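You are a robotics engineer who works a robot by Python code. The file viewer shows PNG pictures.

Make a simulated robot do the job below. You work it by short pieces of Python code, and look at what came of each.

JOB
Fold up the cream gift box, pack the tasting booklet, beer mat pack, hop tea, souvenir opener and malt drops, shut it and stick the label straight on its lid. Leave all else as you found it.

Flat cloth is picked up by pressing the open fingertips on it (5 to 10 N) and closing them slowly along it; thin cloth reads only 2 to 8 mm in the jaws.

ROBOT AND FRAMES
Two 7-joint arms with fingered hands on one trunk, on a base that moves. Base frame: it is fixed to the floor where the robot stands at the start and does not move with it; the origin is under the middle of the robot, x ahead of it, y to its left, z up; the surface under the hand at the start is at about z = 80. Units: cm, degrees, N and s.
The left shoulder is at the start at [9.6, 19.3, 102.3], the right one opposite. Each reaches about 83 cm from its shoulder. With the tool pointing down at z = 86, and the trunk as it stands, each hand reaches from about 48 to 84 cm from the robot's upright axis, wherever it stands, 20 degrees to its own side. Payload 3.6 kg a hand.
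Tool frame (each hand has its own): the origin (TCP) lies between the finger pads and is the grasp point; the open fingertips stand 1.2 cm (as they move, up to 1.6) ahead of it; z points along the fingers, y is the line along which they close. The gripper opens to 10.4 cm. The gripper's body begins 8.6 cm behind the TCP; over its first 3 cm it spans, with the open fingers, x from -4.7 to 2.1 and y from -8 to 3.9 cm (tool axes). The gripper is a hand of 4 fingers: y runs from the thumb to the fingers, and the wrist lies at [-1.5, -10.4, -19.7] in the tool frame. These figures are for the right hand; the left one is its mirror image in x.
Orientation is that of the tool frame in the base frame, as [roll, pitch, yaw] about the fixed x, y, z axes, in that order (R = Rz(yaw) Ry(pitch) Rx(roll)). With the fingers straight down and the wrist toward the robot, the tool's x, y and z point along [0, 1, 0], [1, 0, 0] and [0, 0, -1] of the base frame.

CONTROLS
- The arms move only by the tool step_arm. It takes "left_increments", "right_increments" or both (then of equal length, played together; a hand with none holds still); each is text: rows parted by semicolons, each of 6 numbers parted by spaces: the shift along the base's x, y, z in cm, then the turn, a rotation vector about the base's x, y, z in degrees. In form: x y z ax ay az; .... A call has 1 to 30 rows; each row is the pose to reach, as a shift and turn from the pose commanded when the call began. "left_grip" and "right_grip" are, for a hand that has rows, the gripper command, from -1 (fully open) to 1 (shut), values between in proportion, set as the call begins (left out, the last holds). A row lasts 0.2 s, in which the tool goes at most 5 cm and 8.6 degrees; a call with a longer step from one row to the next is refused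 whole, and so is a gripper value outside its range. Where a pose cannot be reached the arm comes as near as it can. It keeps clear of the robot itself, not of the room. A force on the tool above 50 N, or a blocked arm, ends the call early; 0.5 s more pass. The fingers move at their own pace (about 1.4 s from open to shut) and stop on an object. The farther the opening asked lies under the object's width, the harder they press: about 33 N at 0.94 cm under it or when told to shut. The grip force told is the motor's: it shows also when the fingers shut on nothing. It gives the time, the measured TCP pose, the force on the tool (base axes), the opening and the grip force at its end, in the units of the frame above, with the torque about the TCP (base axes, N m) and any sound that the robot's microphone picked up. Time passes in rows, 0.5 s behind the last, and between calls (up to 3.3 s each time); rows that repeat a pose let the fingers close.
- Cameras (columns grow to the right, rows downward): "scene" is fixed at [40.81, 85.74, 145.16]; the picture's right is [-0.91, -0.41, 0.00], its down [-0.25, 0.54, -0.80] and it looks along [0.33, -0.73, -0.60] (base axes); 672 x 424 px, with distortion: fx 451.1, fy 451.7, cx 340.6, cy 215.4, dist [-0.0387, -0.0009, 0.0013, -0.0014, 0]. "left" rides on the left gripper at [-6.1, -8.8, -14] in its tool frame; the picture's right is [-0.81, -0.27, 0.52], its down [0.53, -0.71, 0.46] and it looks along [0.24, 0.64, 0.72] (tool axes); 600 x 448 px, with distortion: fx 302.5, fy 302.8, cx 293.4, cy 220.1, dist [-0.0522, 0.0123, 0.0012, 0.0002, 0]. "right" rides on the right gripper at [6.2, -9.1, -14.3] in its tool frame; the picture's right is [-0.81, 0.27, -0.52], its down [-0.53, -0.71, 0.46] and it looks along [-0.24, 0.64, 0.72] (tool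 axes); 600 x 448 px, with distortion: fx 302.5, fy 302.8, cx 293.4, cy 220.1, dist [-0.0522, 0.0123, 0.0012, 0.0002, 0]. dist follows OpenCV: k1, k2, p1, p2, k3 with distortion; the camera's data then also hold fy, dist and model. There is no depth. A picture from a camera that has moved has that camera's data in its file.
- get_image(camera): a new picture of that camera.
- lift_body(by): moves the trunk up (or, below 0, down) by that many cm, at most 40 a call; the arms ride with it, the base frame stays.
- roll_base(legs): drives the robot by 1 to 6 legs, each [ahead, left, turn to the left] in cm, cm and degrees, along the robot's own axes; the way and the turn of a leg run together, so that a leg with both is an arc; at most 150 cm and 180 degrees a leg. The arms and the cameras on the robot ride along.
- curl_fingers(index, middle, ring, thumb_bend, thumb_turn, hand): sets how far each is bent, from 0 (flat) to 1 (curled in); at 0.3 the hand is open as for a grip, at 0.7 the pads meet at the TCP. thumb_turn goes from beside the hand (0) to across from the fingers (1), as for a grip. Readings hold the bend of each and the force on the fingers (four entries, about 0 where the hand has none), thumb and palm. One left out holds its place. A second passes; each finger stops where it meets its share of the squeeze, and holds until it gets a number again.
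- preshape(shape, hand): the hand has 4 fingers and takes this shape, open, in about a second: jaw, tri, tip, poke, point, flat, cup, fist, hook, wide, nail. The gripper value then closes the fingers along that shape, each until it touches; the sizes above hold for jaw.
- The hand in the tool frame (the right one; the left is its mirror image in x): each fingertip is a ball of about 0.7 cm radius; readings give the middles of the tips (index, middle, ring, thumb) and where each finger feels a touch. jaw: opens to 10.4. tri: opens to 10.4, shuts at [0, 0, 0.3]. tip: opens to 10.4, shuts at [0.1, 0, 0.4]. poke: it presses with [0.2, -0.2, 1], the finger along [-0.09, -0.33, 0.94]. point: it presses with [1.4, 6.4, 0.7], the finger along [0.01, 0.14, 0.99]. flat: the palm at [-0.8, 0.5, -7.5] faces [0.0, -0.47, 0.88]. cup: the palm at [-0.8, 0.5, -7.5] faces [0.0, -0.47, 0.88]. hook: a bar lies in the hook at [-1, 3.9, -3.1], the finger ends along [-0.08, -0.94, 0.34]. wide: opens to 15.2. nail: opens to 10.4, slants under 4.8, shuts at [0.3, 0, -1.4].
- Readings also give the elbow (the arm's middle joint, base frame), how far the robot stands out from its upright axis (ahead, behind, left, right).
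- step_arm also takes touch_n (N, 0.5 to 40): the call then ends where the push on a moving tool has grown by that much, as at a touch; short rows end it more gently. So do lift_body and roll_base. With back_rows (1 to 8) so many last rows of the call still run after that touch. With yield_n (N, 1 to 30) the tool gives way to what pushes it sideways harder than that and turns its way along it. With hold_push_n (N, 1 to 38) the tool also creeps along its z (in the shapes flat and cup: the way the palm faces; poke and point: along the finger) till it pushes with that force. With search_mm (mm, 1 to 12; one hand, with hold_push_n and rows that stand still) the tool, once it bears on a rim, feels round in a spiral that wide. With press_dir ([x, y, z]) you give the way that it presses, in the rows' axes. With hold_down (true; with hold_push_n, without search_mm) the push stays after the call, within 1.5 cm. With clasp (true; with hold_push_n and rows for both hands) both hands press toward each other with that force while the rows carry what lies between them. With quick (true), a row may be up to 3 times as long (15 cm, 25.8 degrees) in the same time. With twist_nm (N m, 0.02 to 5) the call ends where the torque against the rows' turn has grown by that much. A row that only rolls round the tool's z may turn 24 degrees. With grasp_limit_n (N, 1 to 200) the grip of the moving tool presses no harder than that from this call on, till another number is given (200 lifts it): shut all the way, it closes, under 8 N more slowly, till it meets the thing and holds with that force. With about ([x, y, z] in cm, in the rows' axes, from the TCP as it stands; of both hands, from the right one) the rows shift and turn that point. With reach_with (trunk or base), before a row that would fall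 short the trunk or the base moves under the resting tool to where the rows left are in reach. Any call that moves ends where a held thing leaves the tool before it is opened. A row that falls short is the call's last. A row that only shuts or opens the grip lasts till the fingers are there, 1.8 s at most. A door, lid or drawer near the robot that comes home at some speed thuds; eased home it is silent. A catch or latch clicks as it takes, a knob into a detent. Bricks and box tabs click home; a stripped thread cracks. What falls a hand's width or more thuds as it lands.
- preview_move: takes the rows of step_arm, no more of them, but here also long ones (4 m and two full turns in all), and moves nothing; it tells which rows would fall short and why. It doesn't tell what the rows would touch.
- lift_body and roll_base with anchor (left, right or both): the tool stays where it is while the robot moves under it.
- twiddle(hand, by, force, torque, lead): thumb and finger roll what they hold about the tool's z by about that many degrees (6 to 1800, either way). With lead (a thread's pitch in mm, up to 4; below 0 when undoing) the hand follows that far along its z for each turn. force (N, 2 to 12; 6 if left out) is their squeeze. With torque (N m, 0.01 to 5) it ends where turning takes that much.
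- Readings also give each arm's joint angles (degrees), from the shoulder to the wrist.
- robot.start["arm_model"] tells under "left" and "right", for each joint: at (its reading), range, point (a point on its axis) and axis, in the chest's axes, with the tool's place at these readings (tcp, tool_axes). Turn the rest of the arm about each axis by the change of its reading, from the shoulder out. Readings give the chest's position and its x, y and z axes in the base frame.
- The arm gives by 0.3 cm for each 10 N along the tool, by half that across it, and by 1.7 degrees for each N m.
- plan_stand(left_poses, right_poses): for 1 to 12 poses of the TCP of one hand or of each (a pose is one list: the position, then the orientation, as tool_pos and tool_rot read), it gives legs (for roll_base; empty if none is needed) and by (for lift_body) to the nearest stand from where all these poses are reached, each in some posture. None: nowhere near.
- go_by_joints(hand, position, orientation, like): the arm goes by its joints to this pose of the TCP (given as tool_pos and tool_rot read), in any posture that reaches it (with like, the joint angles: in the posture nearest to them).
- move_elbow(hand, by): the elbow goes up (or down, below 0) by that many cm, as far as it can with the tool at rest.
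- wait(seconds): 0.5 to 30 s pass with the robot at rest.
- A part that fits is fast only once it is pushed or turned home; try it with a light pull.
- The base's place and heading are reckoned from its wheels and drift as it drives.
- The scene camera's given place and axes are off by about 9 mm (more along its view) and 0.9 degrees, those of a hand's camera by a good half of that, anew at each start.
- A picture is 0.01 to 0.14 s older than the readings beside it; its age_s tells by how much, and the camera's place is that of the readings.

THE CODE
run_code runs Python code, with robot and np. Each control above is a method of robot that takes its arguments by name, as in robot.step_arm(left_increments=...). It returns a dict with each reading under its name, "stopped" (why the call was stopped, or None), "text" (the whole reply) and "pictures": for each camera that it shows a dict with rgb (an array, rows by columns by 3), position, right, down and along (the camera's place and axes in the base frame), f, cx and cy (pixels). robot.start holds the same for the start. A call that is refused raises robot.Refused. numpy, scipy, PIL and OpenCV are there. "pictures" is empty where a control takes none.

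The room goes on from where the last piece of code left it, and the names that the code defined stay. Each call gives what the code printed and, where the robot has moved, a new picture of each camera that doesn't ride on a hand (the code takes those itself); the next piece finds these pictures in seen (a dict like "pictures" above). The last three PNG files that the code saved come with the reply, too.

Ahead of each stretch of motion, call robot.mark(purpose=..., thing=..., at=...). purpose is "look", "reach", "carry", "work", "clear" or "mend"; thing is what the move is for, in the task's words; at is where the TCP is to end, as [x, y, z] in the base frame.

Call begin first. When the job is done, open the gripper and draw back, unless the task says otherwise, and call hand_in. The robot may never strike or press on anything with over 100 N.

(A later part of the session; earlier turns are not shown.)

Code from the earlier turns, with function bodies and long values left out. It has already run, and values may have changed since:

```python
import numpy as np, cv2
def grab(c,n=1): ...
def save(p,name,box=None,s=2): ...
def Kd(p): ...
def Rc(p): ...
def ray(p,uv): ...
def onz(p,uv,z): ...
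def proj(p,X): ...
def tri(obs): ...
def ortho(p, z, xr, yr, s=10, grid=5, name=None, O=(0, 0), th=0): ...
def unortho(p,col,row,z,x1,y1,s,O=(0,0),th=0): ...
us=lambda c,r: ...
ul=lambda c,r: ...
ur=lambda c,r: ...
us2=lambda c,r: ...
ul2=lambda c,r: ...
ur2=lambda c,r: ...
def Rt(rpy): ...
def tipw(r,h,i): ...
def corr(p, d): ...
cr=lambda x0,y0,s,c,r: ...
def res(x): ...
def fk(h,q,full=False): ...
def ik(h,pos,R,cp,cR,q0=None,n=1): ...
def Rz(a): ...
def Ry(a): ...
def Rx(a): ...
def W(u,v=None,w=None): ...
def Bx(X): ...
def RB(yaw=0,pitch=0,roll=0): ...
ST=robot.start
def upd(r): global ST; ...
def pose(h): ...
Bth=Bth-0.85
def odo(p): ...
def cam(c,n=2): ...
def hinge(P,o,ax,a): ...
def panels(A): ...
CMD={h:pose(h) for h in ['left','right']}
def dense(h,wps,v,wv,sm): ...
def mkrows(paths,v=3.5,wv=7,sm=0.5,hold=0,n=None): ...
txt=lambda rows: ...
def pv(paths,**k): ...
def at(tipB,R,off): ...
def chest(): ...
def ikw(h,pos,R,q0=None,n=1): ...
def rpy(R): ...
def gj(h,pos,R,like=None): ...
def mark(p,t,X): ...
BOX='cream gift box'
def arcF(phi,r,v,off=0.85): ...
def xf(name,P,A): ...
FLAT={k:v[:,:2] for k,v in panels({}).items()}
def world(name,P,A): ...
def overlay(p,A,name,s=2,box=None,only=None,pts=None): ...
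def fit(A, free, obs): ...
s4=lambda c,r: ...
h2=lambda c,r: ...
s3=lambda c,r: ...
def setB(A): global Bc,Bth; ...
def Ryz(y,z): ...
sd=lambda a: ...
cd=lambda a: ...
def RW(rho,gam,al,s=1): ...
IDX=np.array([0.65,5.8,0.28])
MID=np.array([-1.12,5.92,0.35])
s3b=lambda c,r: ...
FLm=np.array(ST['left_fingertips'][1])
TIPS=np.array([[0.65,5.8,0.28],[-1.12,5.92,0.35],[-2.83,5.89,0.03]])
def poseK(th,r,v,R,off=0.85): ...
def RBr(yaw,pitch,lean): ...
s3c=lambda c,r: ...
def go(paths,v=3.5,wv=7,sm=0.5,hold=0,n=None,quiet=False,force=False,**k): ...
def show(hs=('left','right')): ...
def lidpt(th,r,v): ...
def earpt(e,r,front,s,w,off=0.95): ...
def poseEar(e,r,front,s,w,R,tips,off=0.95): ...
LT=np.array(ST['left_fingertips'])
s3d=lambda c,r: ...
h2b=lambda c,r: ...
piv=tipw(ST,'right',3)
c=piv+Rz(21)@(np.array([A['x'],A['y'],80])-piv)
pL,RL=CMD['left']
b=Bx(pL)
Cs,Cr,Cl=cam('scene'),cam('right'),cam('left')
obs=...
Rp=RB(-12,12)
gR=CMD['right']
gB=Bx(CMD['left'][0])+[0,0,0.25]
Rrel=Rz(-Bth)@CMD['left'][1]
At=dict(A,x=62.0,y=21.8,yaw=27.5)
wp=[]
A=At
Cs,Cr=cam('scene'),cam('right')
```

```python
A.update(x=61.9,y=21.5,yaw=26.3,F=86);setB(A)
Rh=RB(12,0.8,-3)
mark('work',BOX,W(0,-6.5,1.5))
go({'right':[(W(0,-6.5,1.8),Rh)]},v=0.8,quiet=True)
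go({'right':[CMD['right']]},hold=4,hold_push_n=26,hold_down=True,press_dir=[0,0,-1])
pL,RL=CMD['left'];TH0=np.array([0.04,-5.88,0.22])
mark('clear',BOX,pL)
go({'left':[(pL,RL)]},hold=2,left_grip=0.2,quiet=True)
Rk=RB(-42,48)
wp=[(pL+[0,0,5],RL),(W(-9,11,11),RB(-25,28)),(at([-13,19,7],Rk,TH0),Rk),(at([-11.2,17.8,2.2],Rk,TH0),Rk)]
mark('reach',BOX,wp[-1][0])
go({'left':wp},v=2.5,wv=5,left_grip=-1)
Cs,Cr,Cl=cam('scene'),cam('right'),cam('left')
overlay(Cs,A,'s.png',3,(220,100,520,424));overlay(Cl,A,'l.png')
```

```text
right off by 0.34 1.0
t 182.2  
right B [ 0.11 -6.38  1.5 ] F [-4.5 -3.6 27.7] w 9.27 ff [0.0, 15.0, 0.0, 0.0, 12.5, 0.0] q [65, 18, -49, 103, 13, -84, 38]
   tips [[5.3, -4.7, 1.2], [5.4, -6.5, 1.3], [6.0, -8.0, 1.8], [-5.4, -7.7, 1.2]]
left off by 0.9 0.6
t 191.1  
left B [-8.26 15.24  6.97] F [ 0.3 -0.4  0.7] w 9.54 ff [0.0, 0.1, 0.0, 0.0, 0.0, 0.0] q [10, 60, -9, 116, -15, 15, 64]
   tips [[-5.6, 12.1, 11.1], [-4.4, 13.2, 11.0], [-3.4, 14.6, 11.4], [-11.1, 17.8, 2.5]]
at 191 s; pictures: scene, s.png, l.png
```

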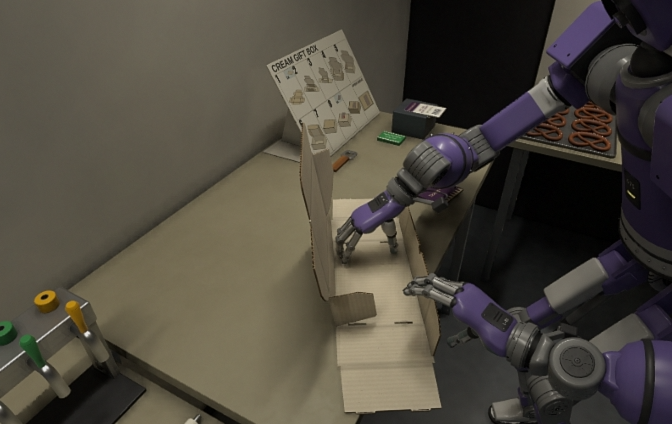

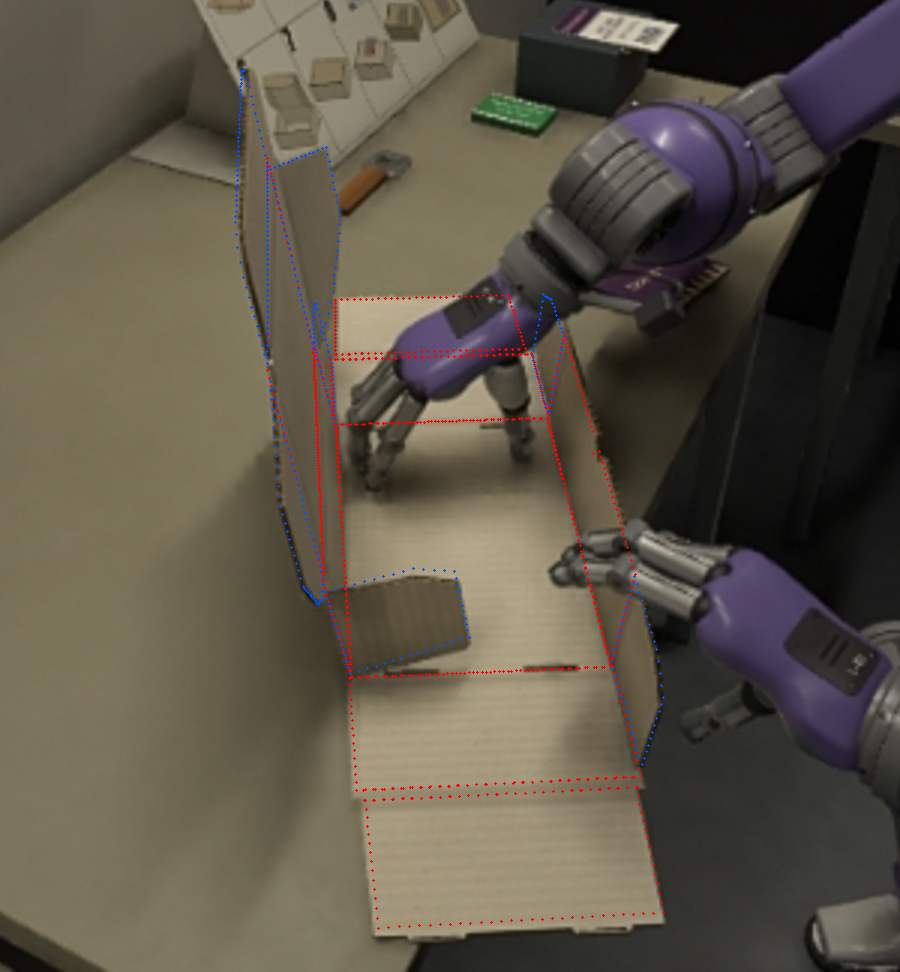

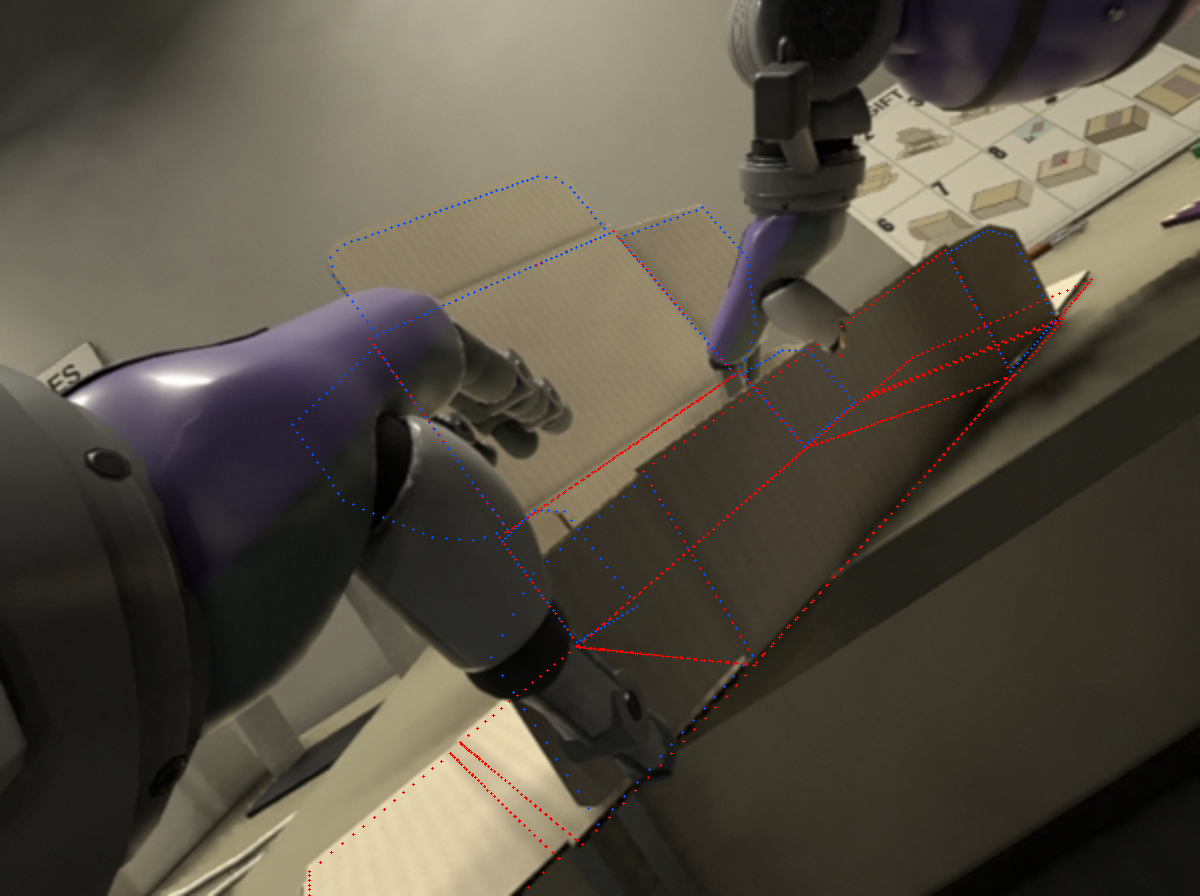

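```python
A['x'],A['y']=W(0,0.3,0)[:2];setB(A)
TH0=np.array(ST['left_fingertips'][3]);print(TH0,ST['left_tool_rot'],rpy(Rk))
def thE(e,r,front,s,w,R,TH): return (at(earpt(e,r,front,s,w,0.85),R,TH),R)
wp=[thE(e,6.0,True,1,w,RB(y,48),TH0) for e,w,y in [(-3,1.55,-42),(15,1.55,-44),(35,1.6,-48),(58,1.7,-52)]]
mark('work',BOX,wp[-1][0])
go({'left':wp},v=1.2,hold=2);show(['right'])
Cs,Cl=cam('scene'),cam('left')
overlay(Cs,dict(A,eFL=58),'s.png',3,(270,200,470,424));overlay(Cl,dict(A,eFL=58),'l.png')
```

```text
[ 0.01 -5.85  0.13] [132.0, 0.1, 73.9] [132.0, 0.0, 74.3]
t 193.9  
left B [-1.02 12.49  6.68] F [ 0.1  0.9 -1.1] w 9.65 ff [0.1, 0.1, 0.1, 0.0, 0.9, 0.1] q [45, 58, -36, 97, -22, 27, 75]
   tips [[1.1, 8.9, 10.8], [2.4, 9.8, 10.7], [3.6, 11.1, 11.1], [-3.3, 15.5, 2.2]]
t 193.9  
right B [ 0.05 -6.72  1.47] F [-2.5 -2.8 25.4] w 9.3 ff [0.3, 11.1, 0.0, 0.0, 13.6, 0.1] q [65, 18, -49, 103, 14, -84, 38]
   tips [[5.2, -5.0, 1.2], [5.6, -6.7, 1.3], [5.9, -8.3, 1.7], [-5.4, -7.9, 1.1]]
at 194 s; pictures: scene, s.png, l.png
```

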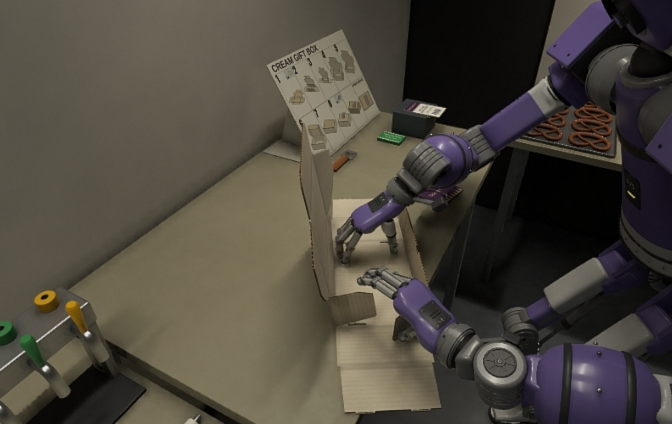

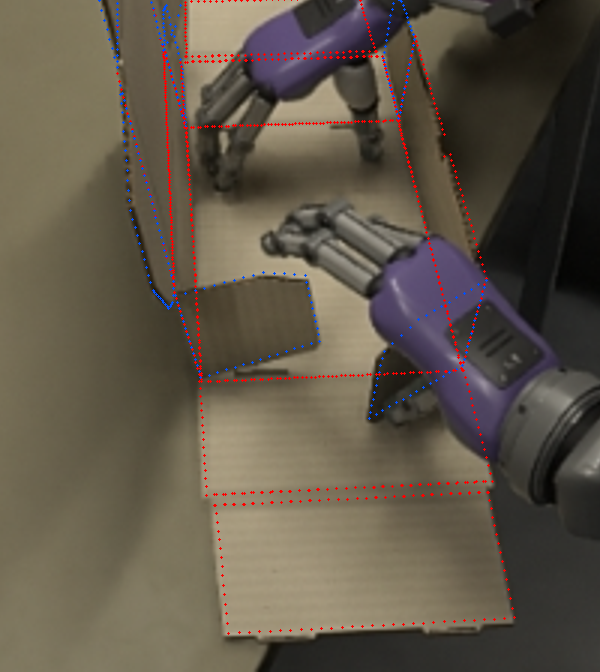

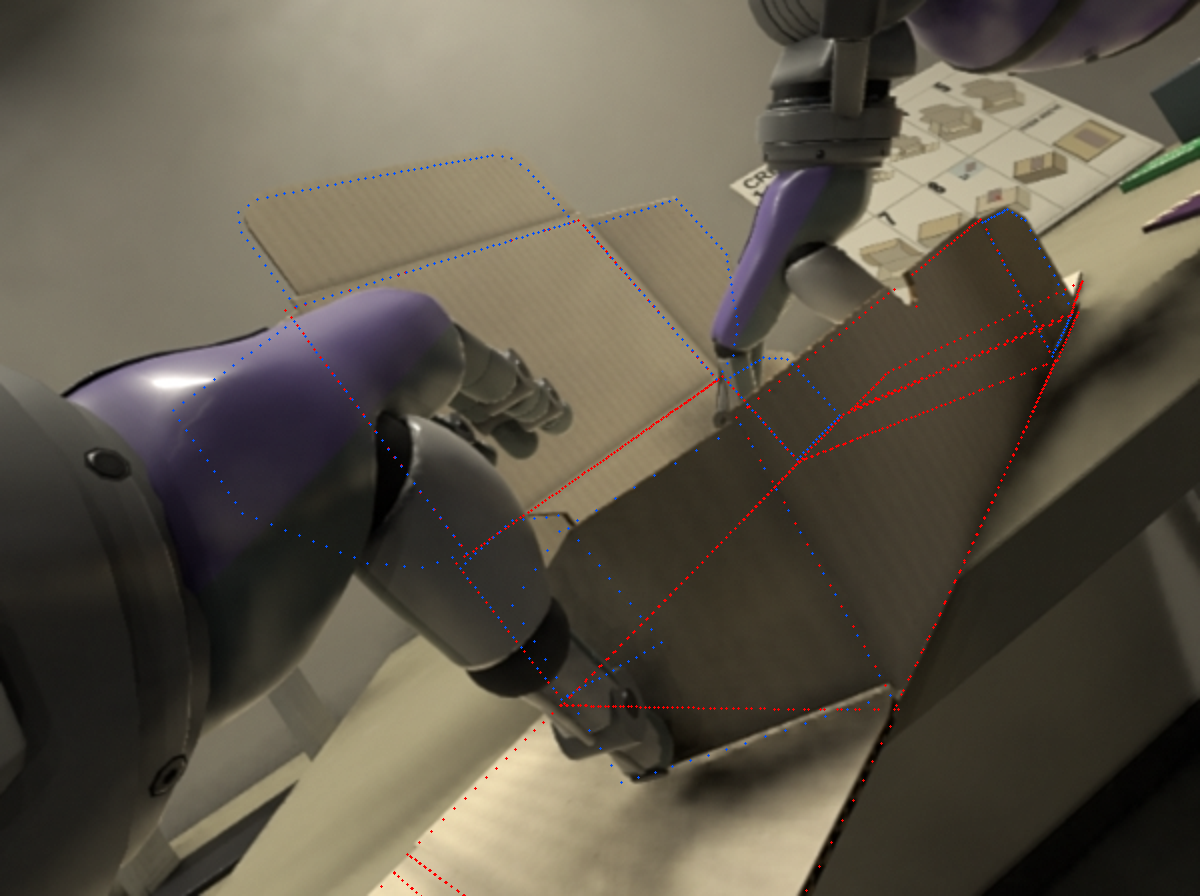

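```python
wp=[thE(e,5.8,True,1,w,RB(y,48),TH0) for e,w,y in [(80,1.7,-58),(100,1.7,-65),(120,1.7,-72),(138,1.7,-77)]]
mark('work',BOX,wp[-1][0])
go({'left':wp},v=1.2,hold=3)
Cl1=cam('left')
Rk=RB(-77,48)
wp=[thE(e,5.8,True,1,1.8,Rk,TH0) for e in [116,94]]+[(at([-2,17,3],Rk,TH0),Rk),(at([-2.5,26,4],RB(-72,52),TH0),RB(-72,52))]
mark('clear',BOX,wp[-1][0])
go({'left':wp},v=2.4);show(['right'])
Cs,Cl,Cr=cam('scene'),cam('left'),cam('right');A['eFL']=92
overlay(Cs,A,'s.png',3,(270,200,470,424));overlay(Cl,A,'l.png');overlay(Cr,A,'r.png')
```

```text
t 197.1  
left B [-2.41  4.12  6.43] F [ 0.4  1.1 -0.1] w 9.42 ff [0.1, 0.0, 0.0, 0.0, 1.0, 0.0] q [64, 47, -50, 84, -33, 50, 83]
   tips [[-2.0, -0.0, 10.5], [-0.4, 0.2, 10.5], [1.2, 0.9, 10.9], [-3.2, 7.6, 2.1]]
t 199.7  
left B [-1.36 22.6   9.18] F [-0.  -0.5  0.7] w 9.66 ff [0.0, 0.0, 0.1, 0.0, 0.0, 0.0] q [63, 56, -41, 62, -22, 76, 76]
   tips [[-0.7, 18.8, 13.6], [0.9, 19.2, 13.5], [2.4, 20.0, 13.9], [-2.3, 26.0, 4.3]]
t 199.7  
right B [ 0.05 -6.68  1.5 ] F [-4.  -2.8 25.3] w 9.49 ff [0.0, 13.6, 0.1, 0.0, 11.9, 0.0] q [65, 18, -49, 103, 14, -84, 38]
   tips [[5.2, -5.0, 1.2], [5.7, -6.6, 1.3], [5.9, -8.3, 1.8], [-5.4, -7.9, 1.1]]
at 200 s; pictures: scene, s.png, l.png, r.png
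```

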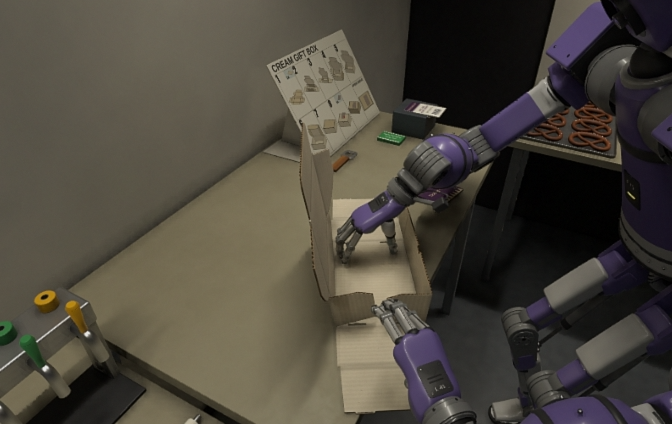

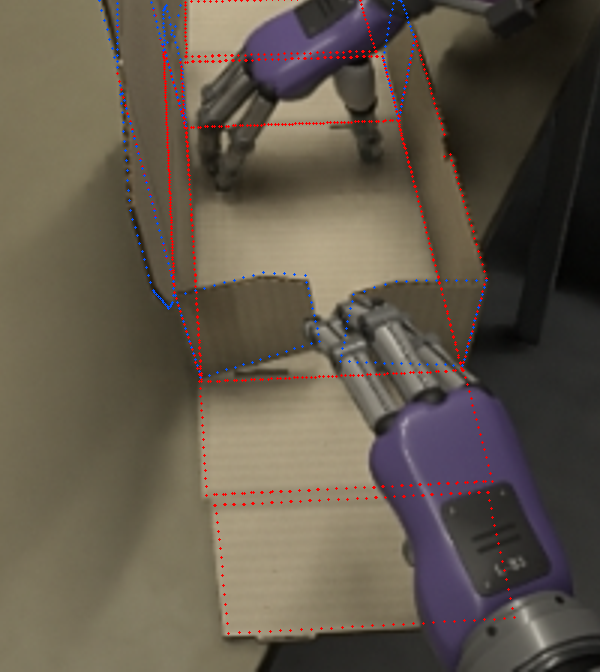

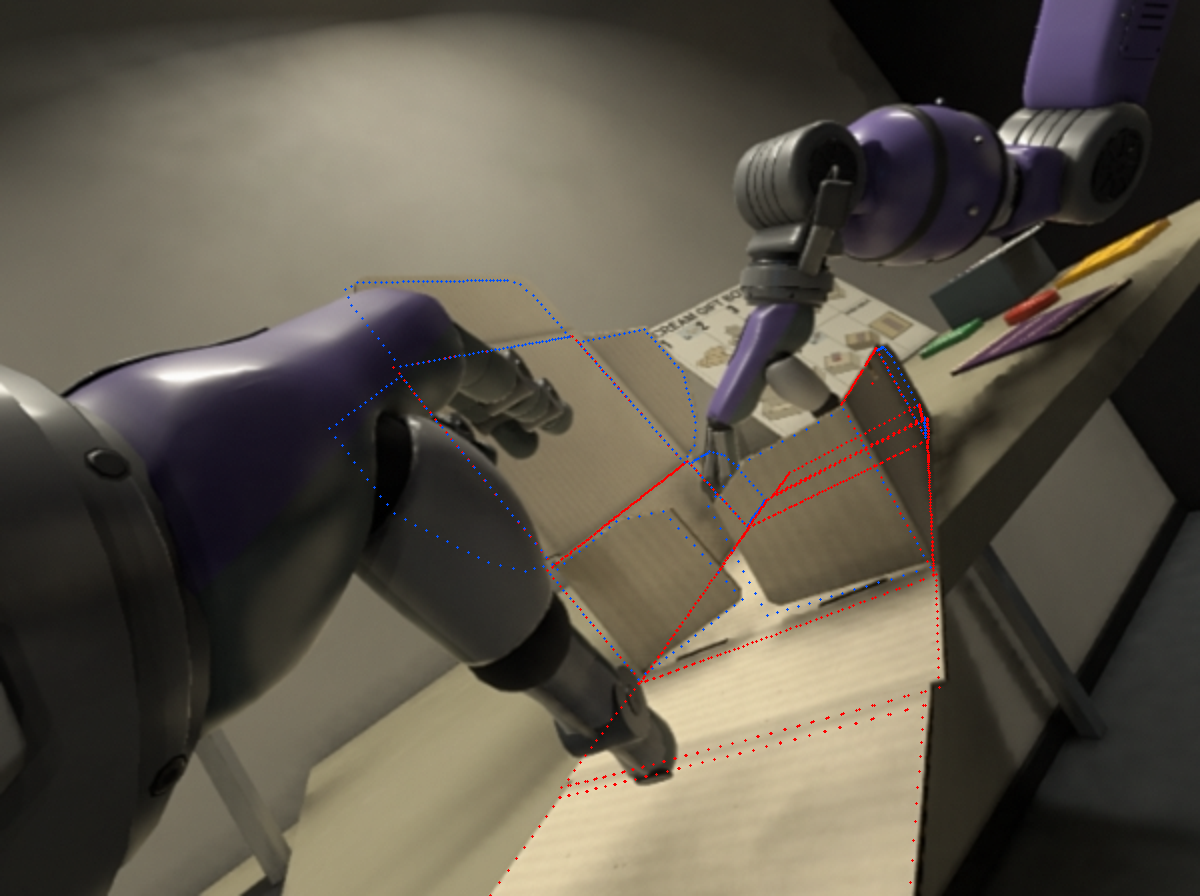

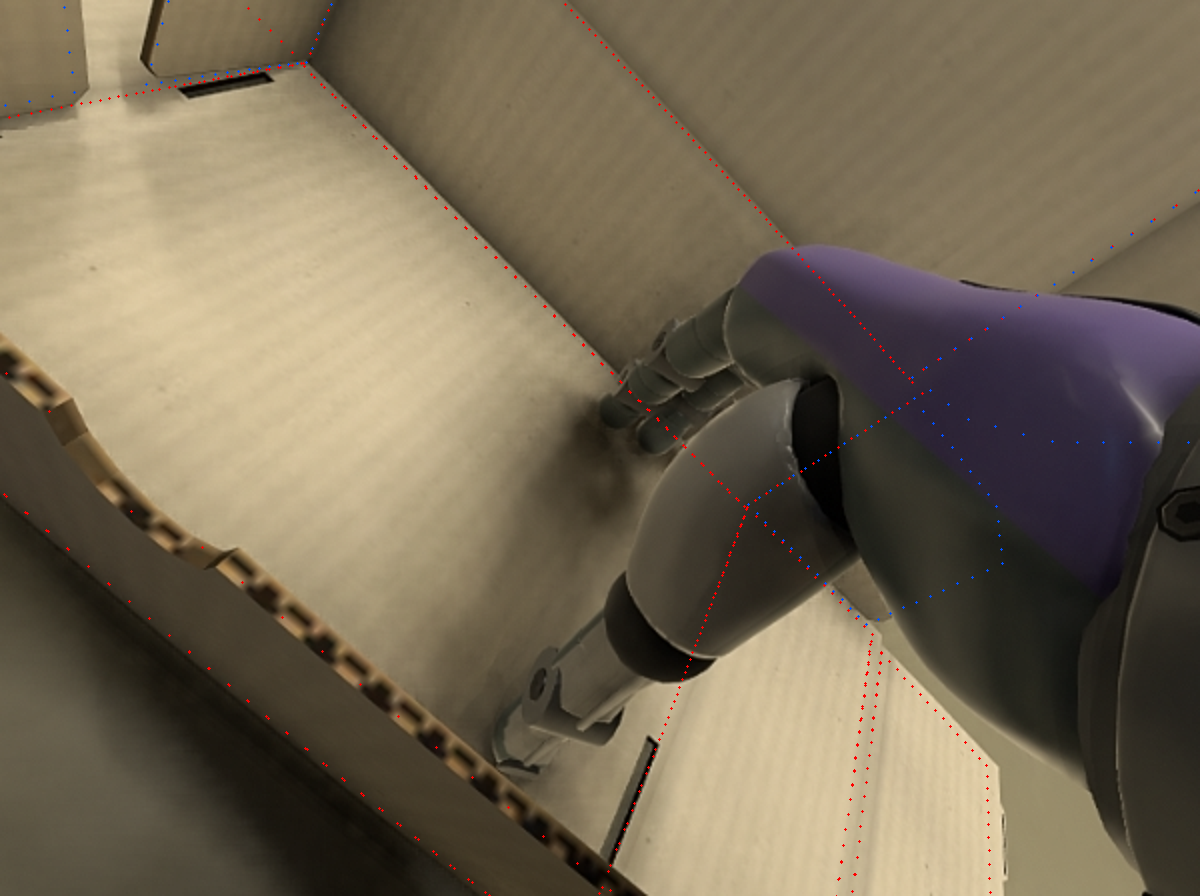

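```python
import inspect
print(A)
ps=cam('scene'); pl=cam('left'); pr=cam('right')
save(ps,'s.png',(220,100,560,340),3)
save(pl,'l.png',None,2)
save(pr,'r.png',None,2)
print(TH0,IDX,MID,TIPS,LT,FLm)
```

```text
{'F': 86, 'K': np.float64(78.6595291606592), 'lid': np.float64(1.398022620175497), 'tuck': 0, 'wL': 0, 'wR': np.float64(29.991315599404476), 'eFL': 92, 'eFR': 0, 'eKL': np.float64(99.29865554952089), 'eKR': 0, 'sL': np.float64(0.8435983505326867), 'sR': 0, 'aL': 0, 'bL': 0, 'aR': 0, 'bR': 0, 'x': np.float64(61.76707864275274), 'y': np.float64(21.76894592911503), 'z': np.float64(79.84028382726079), 'yaw': 26.3, 'pitch': 0, 'roll': 0}
[ 0.01 -5.85  0.13] [0.65 5.8  0.28] [-1.12  5.92  0.35] [[ 0.65  5.8   0.28]
 [-1.12  5.92  0.35]
 [-2.83  5.89  0.03]] [[-0.6   1.45  0.4 ]
 [ 1.14  1.48  0.41]
 [ 2.82  1.41 -0.01]
 [-0.04 -1.57  0.32]] [ 1.13 10.28 -1.57]
at 202 s; pictures: s.png, l.png, r.png
```

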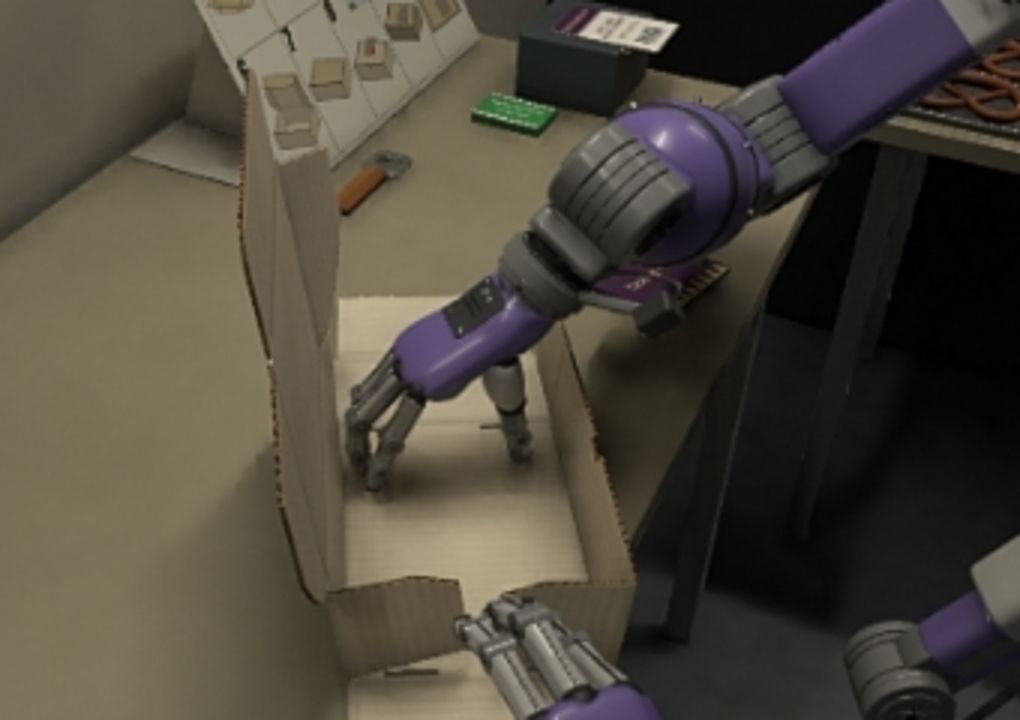

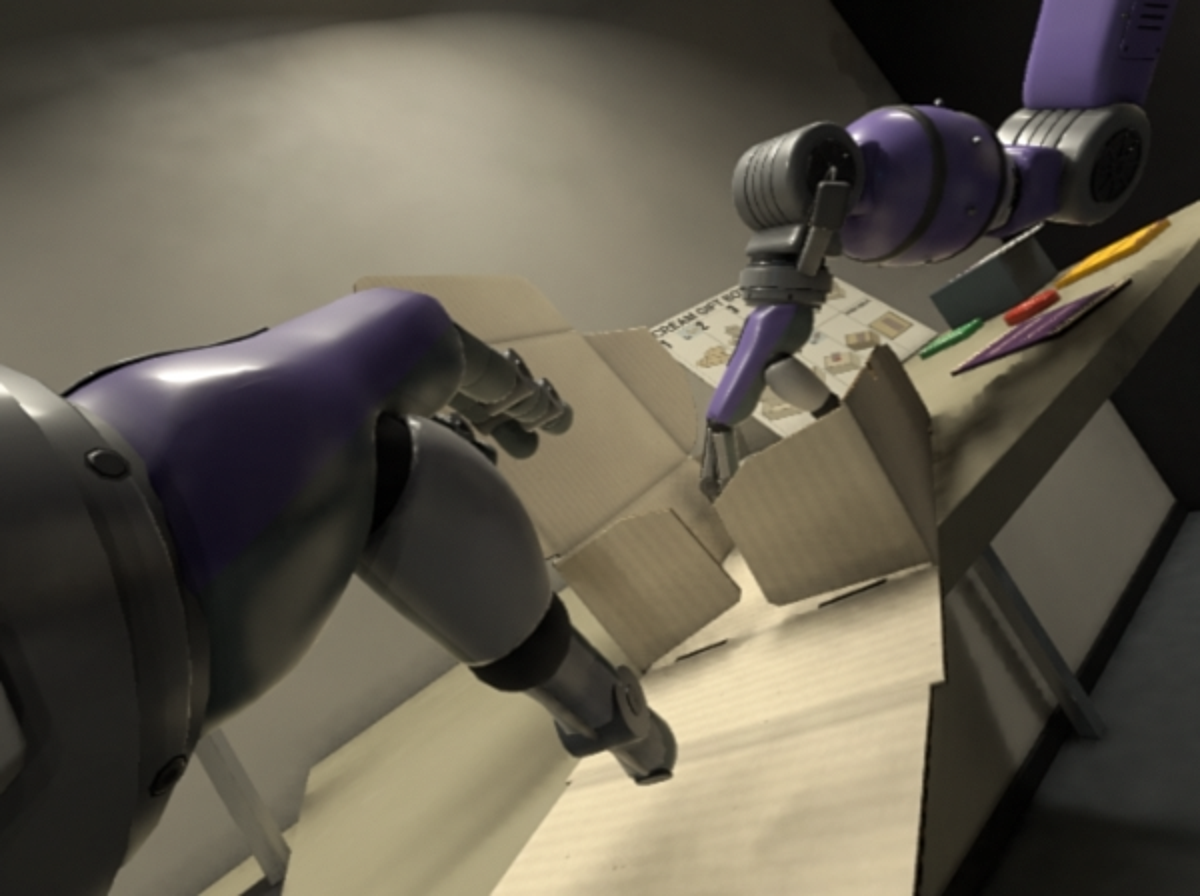

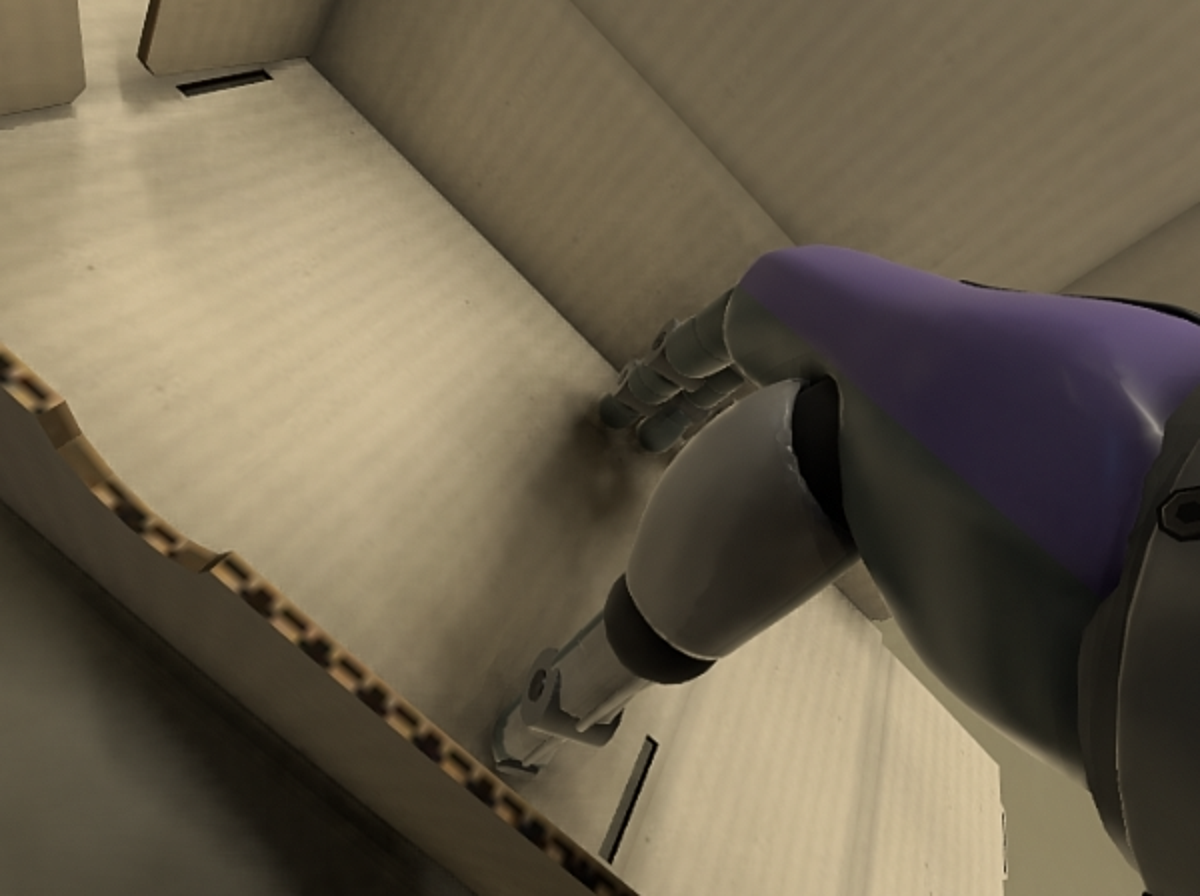

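```python
for k,v in FLAT.items(): print(k,np.round(v,2).tolist())
overlay(ps,A,'s.png',2)
overlay(pl,A,'l.png',2)
overlay(pr,A,'r.png',2)
```

```text
base [[-7.95, -11.95], [-7.95, 11.95], [7.95, 11.95], [7.95, -11.95]]
F [[-7.95, -11.8], [-7.95, 11.8], [-15.8, 11.8], [-15.8, 1.0], [-14.8, 0.0], [-15.8, -1.0], [-15.8, -11.8]]
K [[7.95, -11.8], [7.95, 11.8], [15.8, 11.8], [15.8, -11.8]]
lid [[15.8, -11.1], [15.8, 11.1], [31.25, 11.1], [31.25, -11.1]]
tuck [[31.25, -10.55], [31.25, 10.55], [36.6, 10.55], [38.0, 10.0], [38.6, 8.6], [38.6, -8.6], [38.0, -10.0], [36.6, -10.55]]
wL [[15.9, 11.1], [16.5, 13.2], [18.0, 15.0], [22.6, 17.95], [28.2, 17.95], [30.5, 11.1]]
eKL [[8.15, 11.8], [8.15, 19.33], [14.0, 19.33], [15.2, 17.0], [15.5, 11.8]]
eFL [[-8.25, 11.8], [-8.25, 19.33], [-14.1, 19.33], [-15.3, 17.0], [-15.6, 11.8]]
sL [[-8.05, 11.95], [-8.05, 20.0], [8.05, 20.0], [8.05, 11.95]]
aL [[-7.65, 20.0], [-7.65, 20.7], [7.65, 20.7], [7.65, 20.0]]
bL [[-7.6, 20.7], [-7.35, 28.35], [7.35, 28.35], [7.6, 20.7]]
wR [[15.9, -11.1], [16.5, -13.2], [18.0, -15.0], [22.6, -17.95], [28.2, -17.95], [30.5, -11.1]]
eKR [[8.15, -11.8], [8.15, -19.33], [14.0, -19.33], [15.2, -17.0], [15.5, -11.8]]
eFR [[-8.25, -11.8], [-8.25, -19.33], [-14.1, -19.33], [-15.3, -17.0], [-15.6, -11.8]]
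sR [[-8.05, -11.95], [-8.05, -20.0], [8.05, -20.0], [8.05, -11.95]]
aR [[-7.65, -20.0], [-7.65, -20.7], [7.65, -20.7], [7.65, -20.0]]
bR [[-7.6, -20.7], [-7.35, -28.35], [7.35, -28.35], [7.6, -20.7]]
at 202 s; pictures: s.png, l.png, r.png
```

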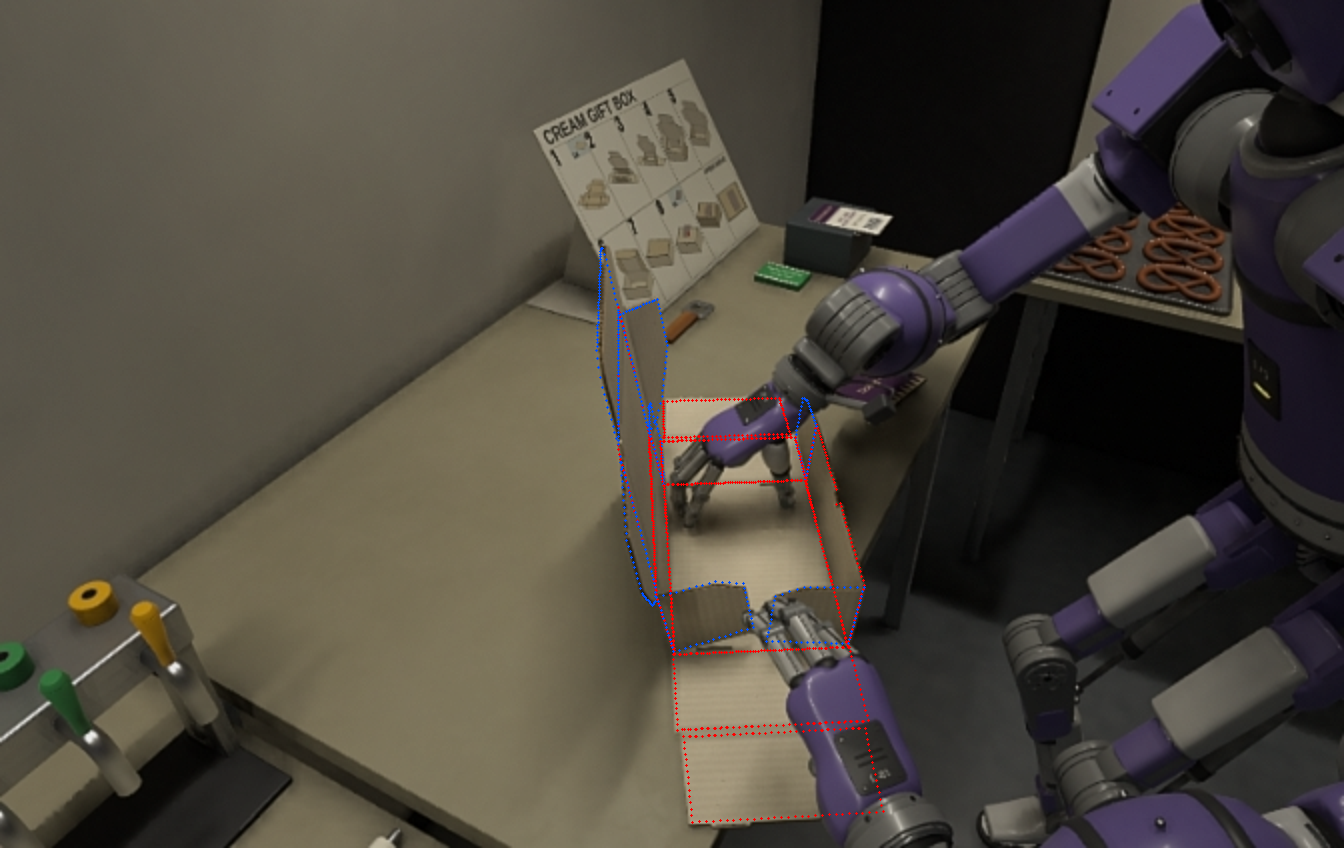

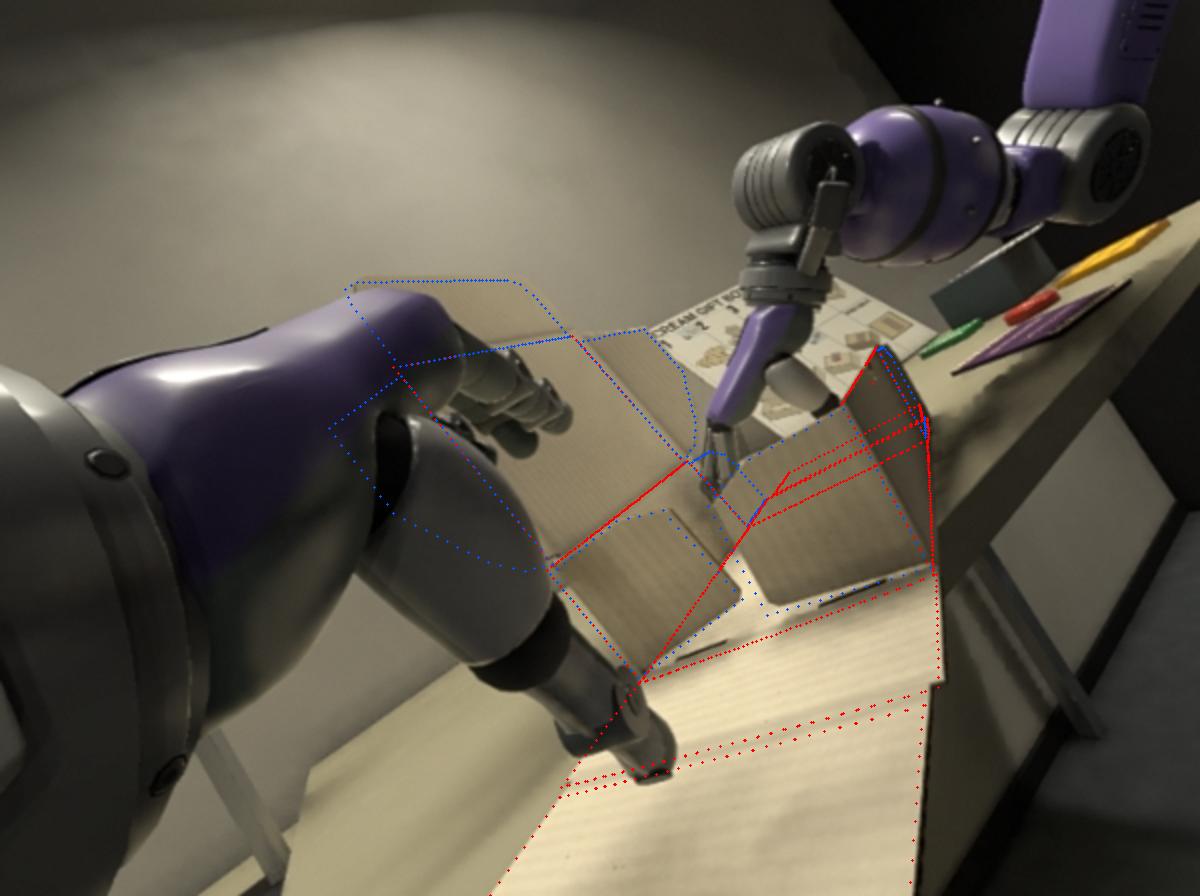

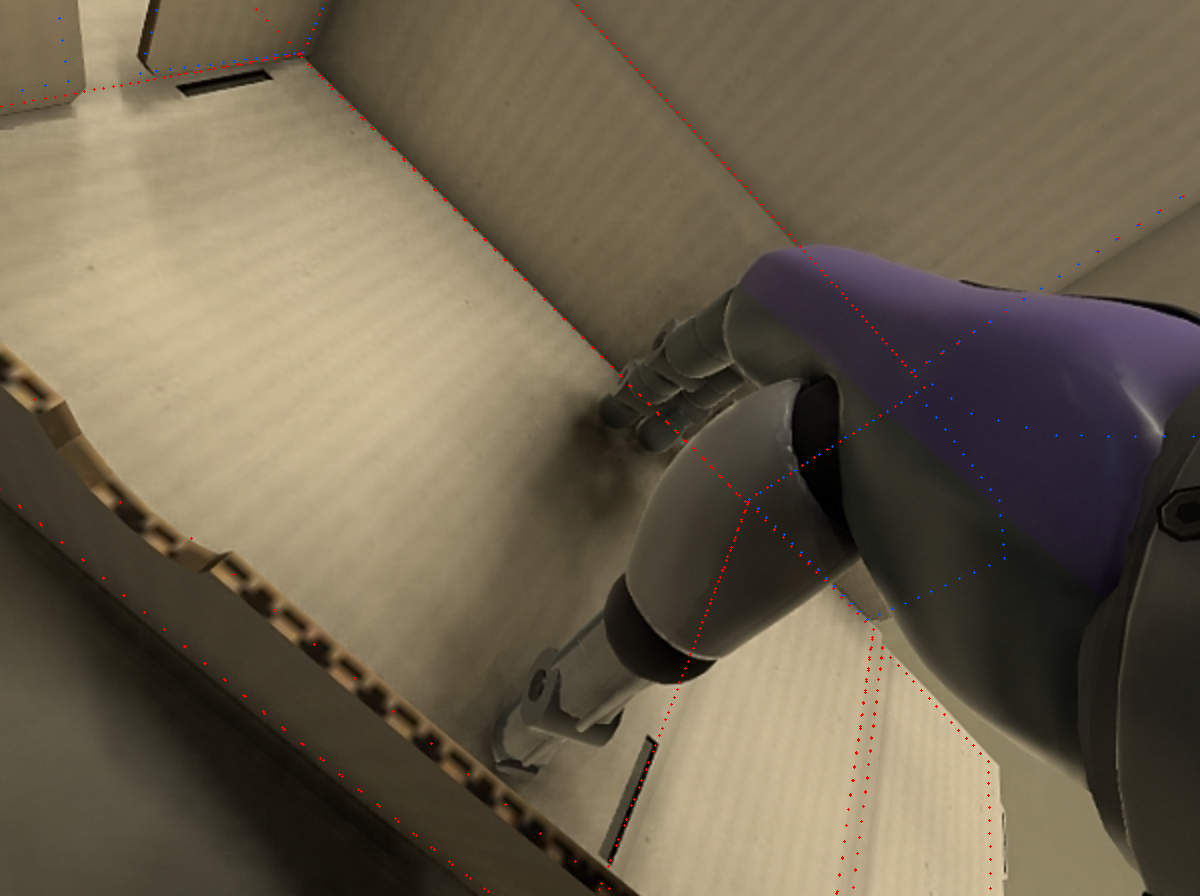

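```python
def sep(g): return 10.4*(1-g)/2+1.4
def MT(h,g): return np.array([1.13 if h=='left' else -1.13,sep(g)/2+0.05,0.38])
def TT(g): return np.array([0,-sep(g)/2,0.25])
def fp(h,tip,yaw,p,g,roll=0):
    R=RB(yaw,p,roll);return (at(tip,R,MT(h,g)),R)
g=-0.37
reach=[((-7,24.5,11),-58,57),((-11,26,3),-40,64),((-10.3,25.6,-2.8),-35,66),((-5.6,25,-4),-35,66)]
def arc(al,r=13.2): return (11.95+r*cd(al),0.1+r*sd(al))
lift=[((-5.2,*arc(0)),-37,66),((-4.7,*arc(20)),-43,66),((-4,*arc(40)),-51,65),((-3,*arc(60)),-60,63),((-1.8,*arc(80)),-69,60),((-0.6,*arc(98)),-76,56),((0.3,8.6,12.9),-79,52),((0.7,6.9,11.1),-80,40),((0.8,6.3,9.4),-80,34),((0.8,6.2,7.9),-80,32)]
q=None
for t,y,p in reach+lift:
    P,R=fp('left',t,y,p,g);print(np.round(t,1),'thumb',Bx(P+R@TT(g)).round(1),'cam',Bx(P+R@np.array([-6.1,-8.8,-14])).round(0),end=' ');q=ikw('left',P,R,q)
P,R=W(0,11.6,2.9),RB(-85,0);q=ikw('left',P,R,q)
pv({'left':[fp('left',t,y,p,g) for t,y,p in reach+lift]})
```

```text
[-7.  24.5 11. ] thumb [-10.5  28.    3.9] cam [-23.  37.   8.] left q [ 24.  71. -23.  84.   4.  62.  54.] err 0.0 margin 53 elbowB [-45.  44.  24.] wristB [-20.  46.  10.]
[-11  26   3] thumb [-14.7  27.6  -4.6] cam [-30.  32.  -2.] left q [ 4. 50. -6. 82.  3. 60. 39.] err 0.0 margin 55 elbowB [-52.  39.  16.] wristB [-30.  42.  -1.]
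[-10.3  25.6  -2.8] thumb [-13.9  26.7 -10.6] cam [-30.  30.  -9.] left q [ 13.  41. -12.  68.   2.  66.  34.] err 0.0 margin 49 elbowB [-50.  35.  12.] wristB [-30.  40.  -8.]
[-5.6 25.  -4. ] thumb [ -9.2  26.1 -11.8] cam [-25.  30. -10.] left q [ 25.  39. -19.  58.   2.  67.  35.] err 0.0 margin 48 elbowB [-46.  34.  11.] wristB [-25.  39.  -9.]
[-5.2 25.2  0.1] thumb [-8.8 26.4 -7.7] cam [-24.  30.  -6.] left q [ 21.  44. -16.  68.   2.  61.  38.] err 0.0 margin 54 elbowB [-47.  36.  13.] wristB [-24.  40.  -5.]
[-4.7 24.4  4.6] thumb [-8.1 26.  -3.2] cam [-23.  32.  -2.] left q [ 21.  50. -16.  75.   2.  60.  44.] err 0.0 margin 55 elbowB [-46.  39.  15.] wristB [-22.  41.  -1.]
[-4.  22.1  8.6] thumb [-7.2 24.3  0.9] cam [-21.  32.   3.] left q [ 27.  57. -22.  80.   3.  59.  49.] err 0.0 margin 56 elbowB [-44.  41.  18.] wristB [-19.  41.   4.]
[-3.  18.6 11.5] thumb [-6.  21.5  4. ] cam [-19.  31.   6.] left q [ 40.  62. -35.  82.   2.  60.  55.] err 0.0 margin 55 elbowB [-41.  42.  20.] wristB [-15.  40.   8.]
[-1.8 14.2 13.1] thumb [-4.4 17.9  5.7] cam [-15.  29.   9.] left q [ 56.  61. -48.  80.  -3.  61.  62.] err 0.0 margin 54 elbowB [-37.  41.  21.] wristB [-10.  38.  10.]
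[-0.6 10.1 13.2] thumb [-2.9 14.6  6.1] cam [-12.  27.  10.] left q [ 68.  56. -56.  77. -10.  62.  69.] err 0.0 margin 53 elbowB [-33.  40.  22.] wristB [-6. 34. 12.]
[ 0.3  8.6 12.9] thumb [-1.8 13.7  6.2] cam [-10.  26.  11.] left q [ 74.  54. -60.  74. -15.  63.  73.] err 0.0 margin 52 elbowB [-31.  39.  22.] wristB [-4. 33. 14.]
[ 0.7  6.9 11.1] thumb [-1.6 13.3  5.7] cam [-10.  25.  14.] left q [ 80.  55. -65.  79. -27.  56.  84.] err 0.0 margin 59 elbowB [-30.  39.  24.] wristB [-3. 31. 17.]
[0.8 6.3 9.4] thumb [-1.6 13.2  4.7] cam [-10.  24.  14.] left q [ 82.  55. -67.  81. -34.  54.  90.] err 0.0 margin 61 elbowB [-30.  39.  24.] wristB [-3. 29. 18.]
[0.8 6.2 7.9] thumb [-1.6 13.2  3.5] cam [-10.  23.  13.] left q [ 82.  54. -68.  80. -37.  53.  90.] err 0.0 margin 62 elbowB [-29.  38.  24.] wristB [-3. 29. 17.]
left q [ 97.  47. -80.  80. -71.  61. 118.] err 0.0 margin 54 elbowB [-25.  36.  27.] wristB [ 1. 22. 23.]
{'left': 22} every row is in reach
left fingertips at the last pose, as now bent (base frame): [[59.1, 25.6, 89.0], [60.6, 26.5, 88.9], [61.8, 27.6, 89.2], [53.7, 34.1, 82.8]]
at 204 s; pictures: scene
```

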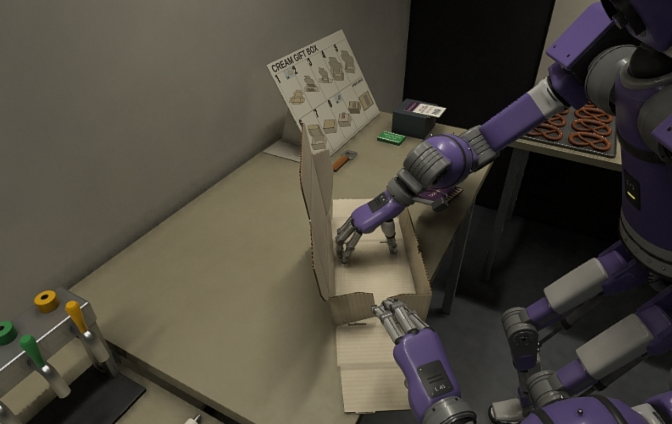

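```python
path=[fp('left',t,y,p,g) for t,y,p in reach]
mark('reach','cream gift box',path[-1][0])
go({'left':path},v=3.5,left_grip=g)
pl=cam('left');overlay(pl,A,'l.png',2)
ps=cam('scene');save(ps,'s.png',(280,250,520,424),4)
```

```text
t 206.4  
left B [-8.   25.02 -7.56] F [1.2 0.3 0.1] w 7.12 ff [0.0, 0.0, 0.0, 0.0, 0.0, 0.1] q [26, 42, -26, 58, 8, 67, 32]
   tips [[-6.6, 23.3, -3.8], [-5.7, 24.7, -3.8], [-4.9, 26.3, -3.7], [-9.2, 25.8, -11.7]]
at 206 s; pictures: scene, l.png, s.png
```

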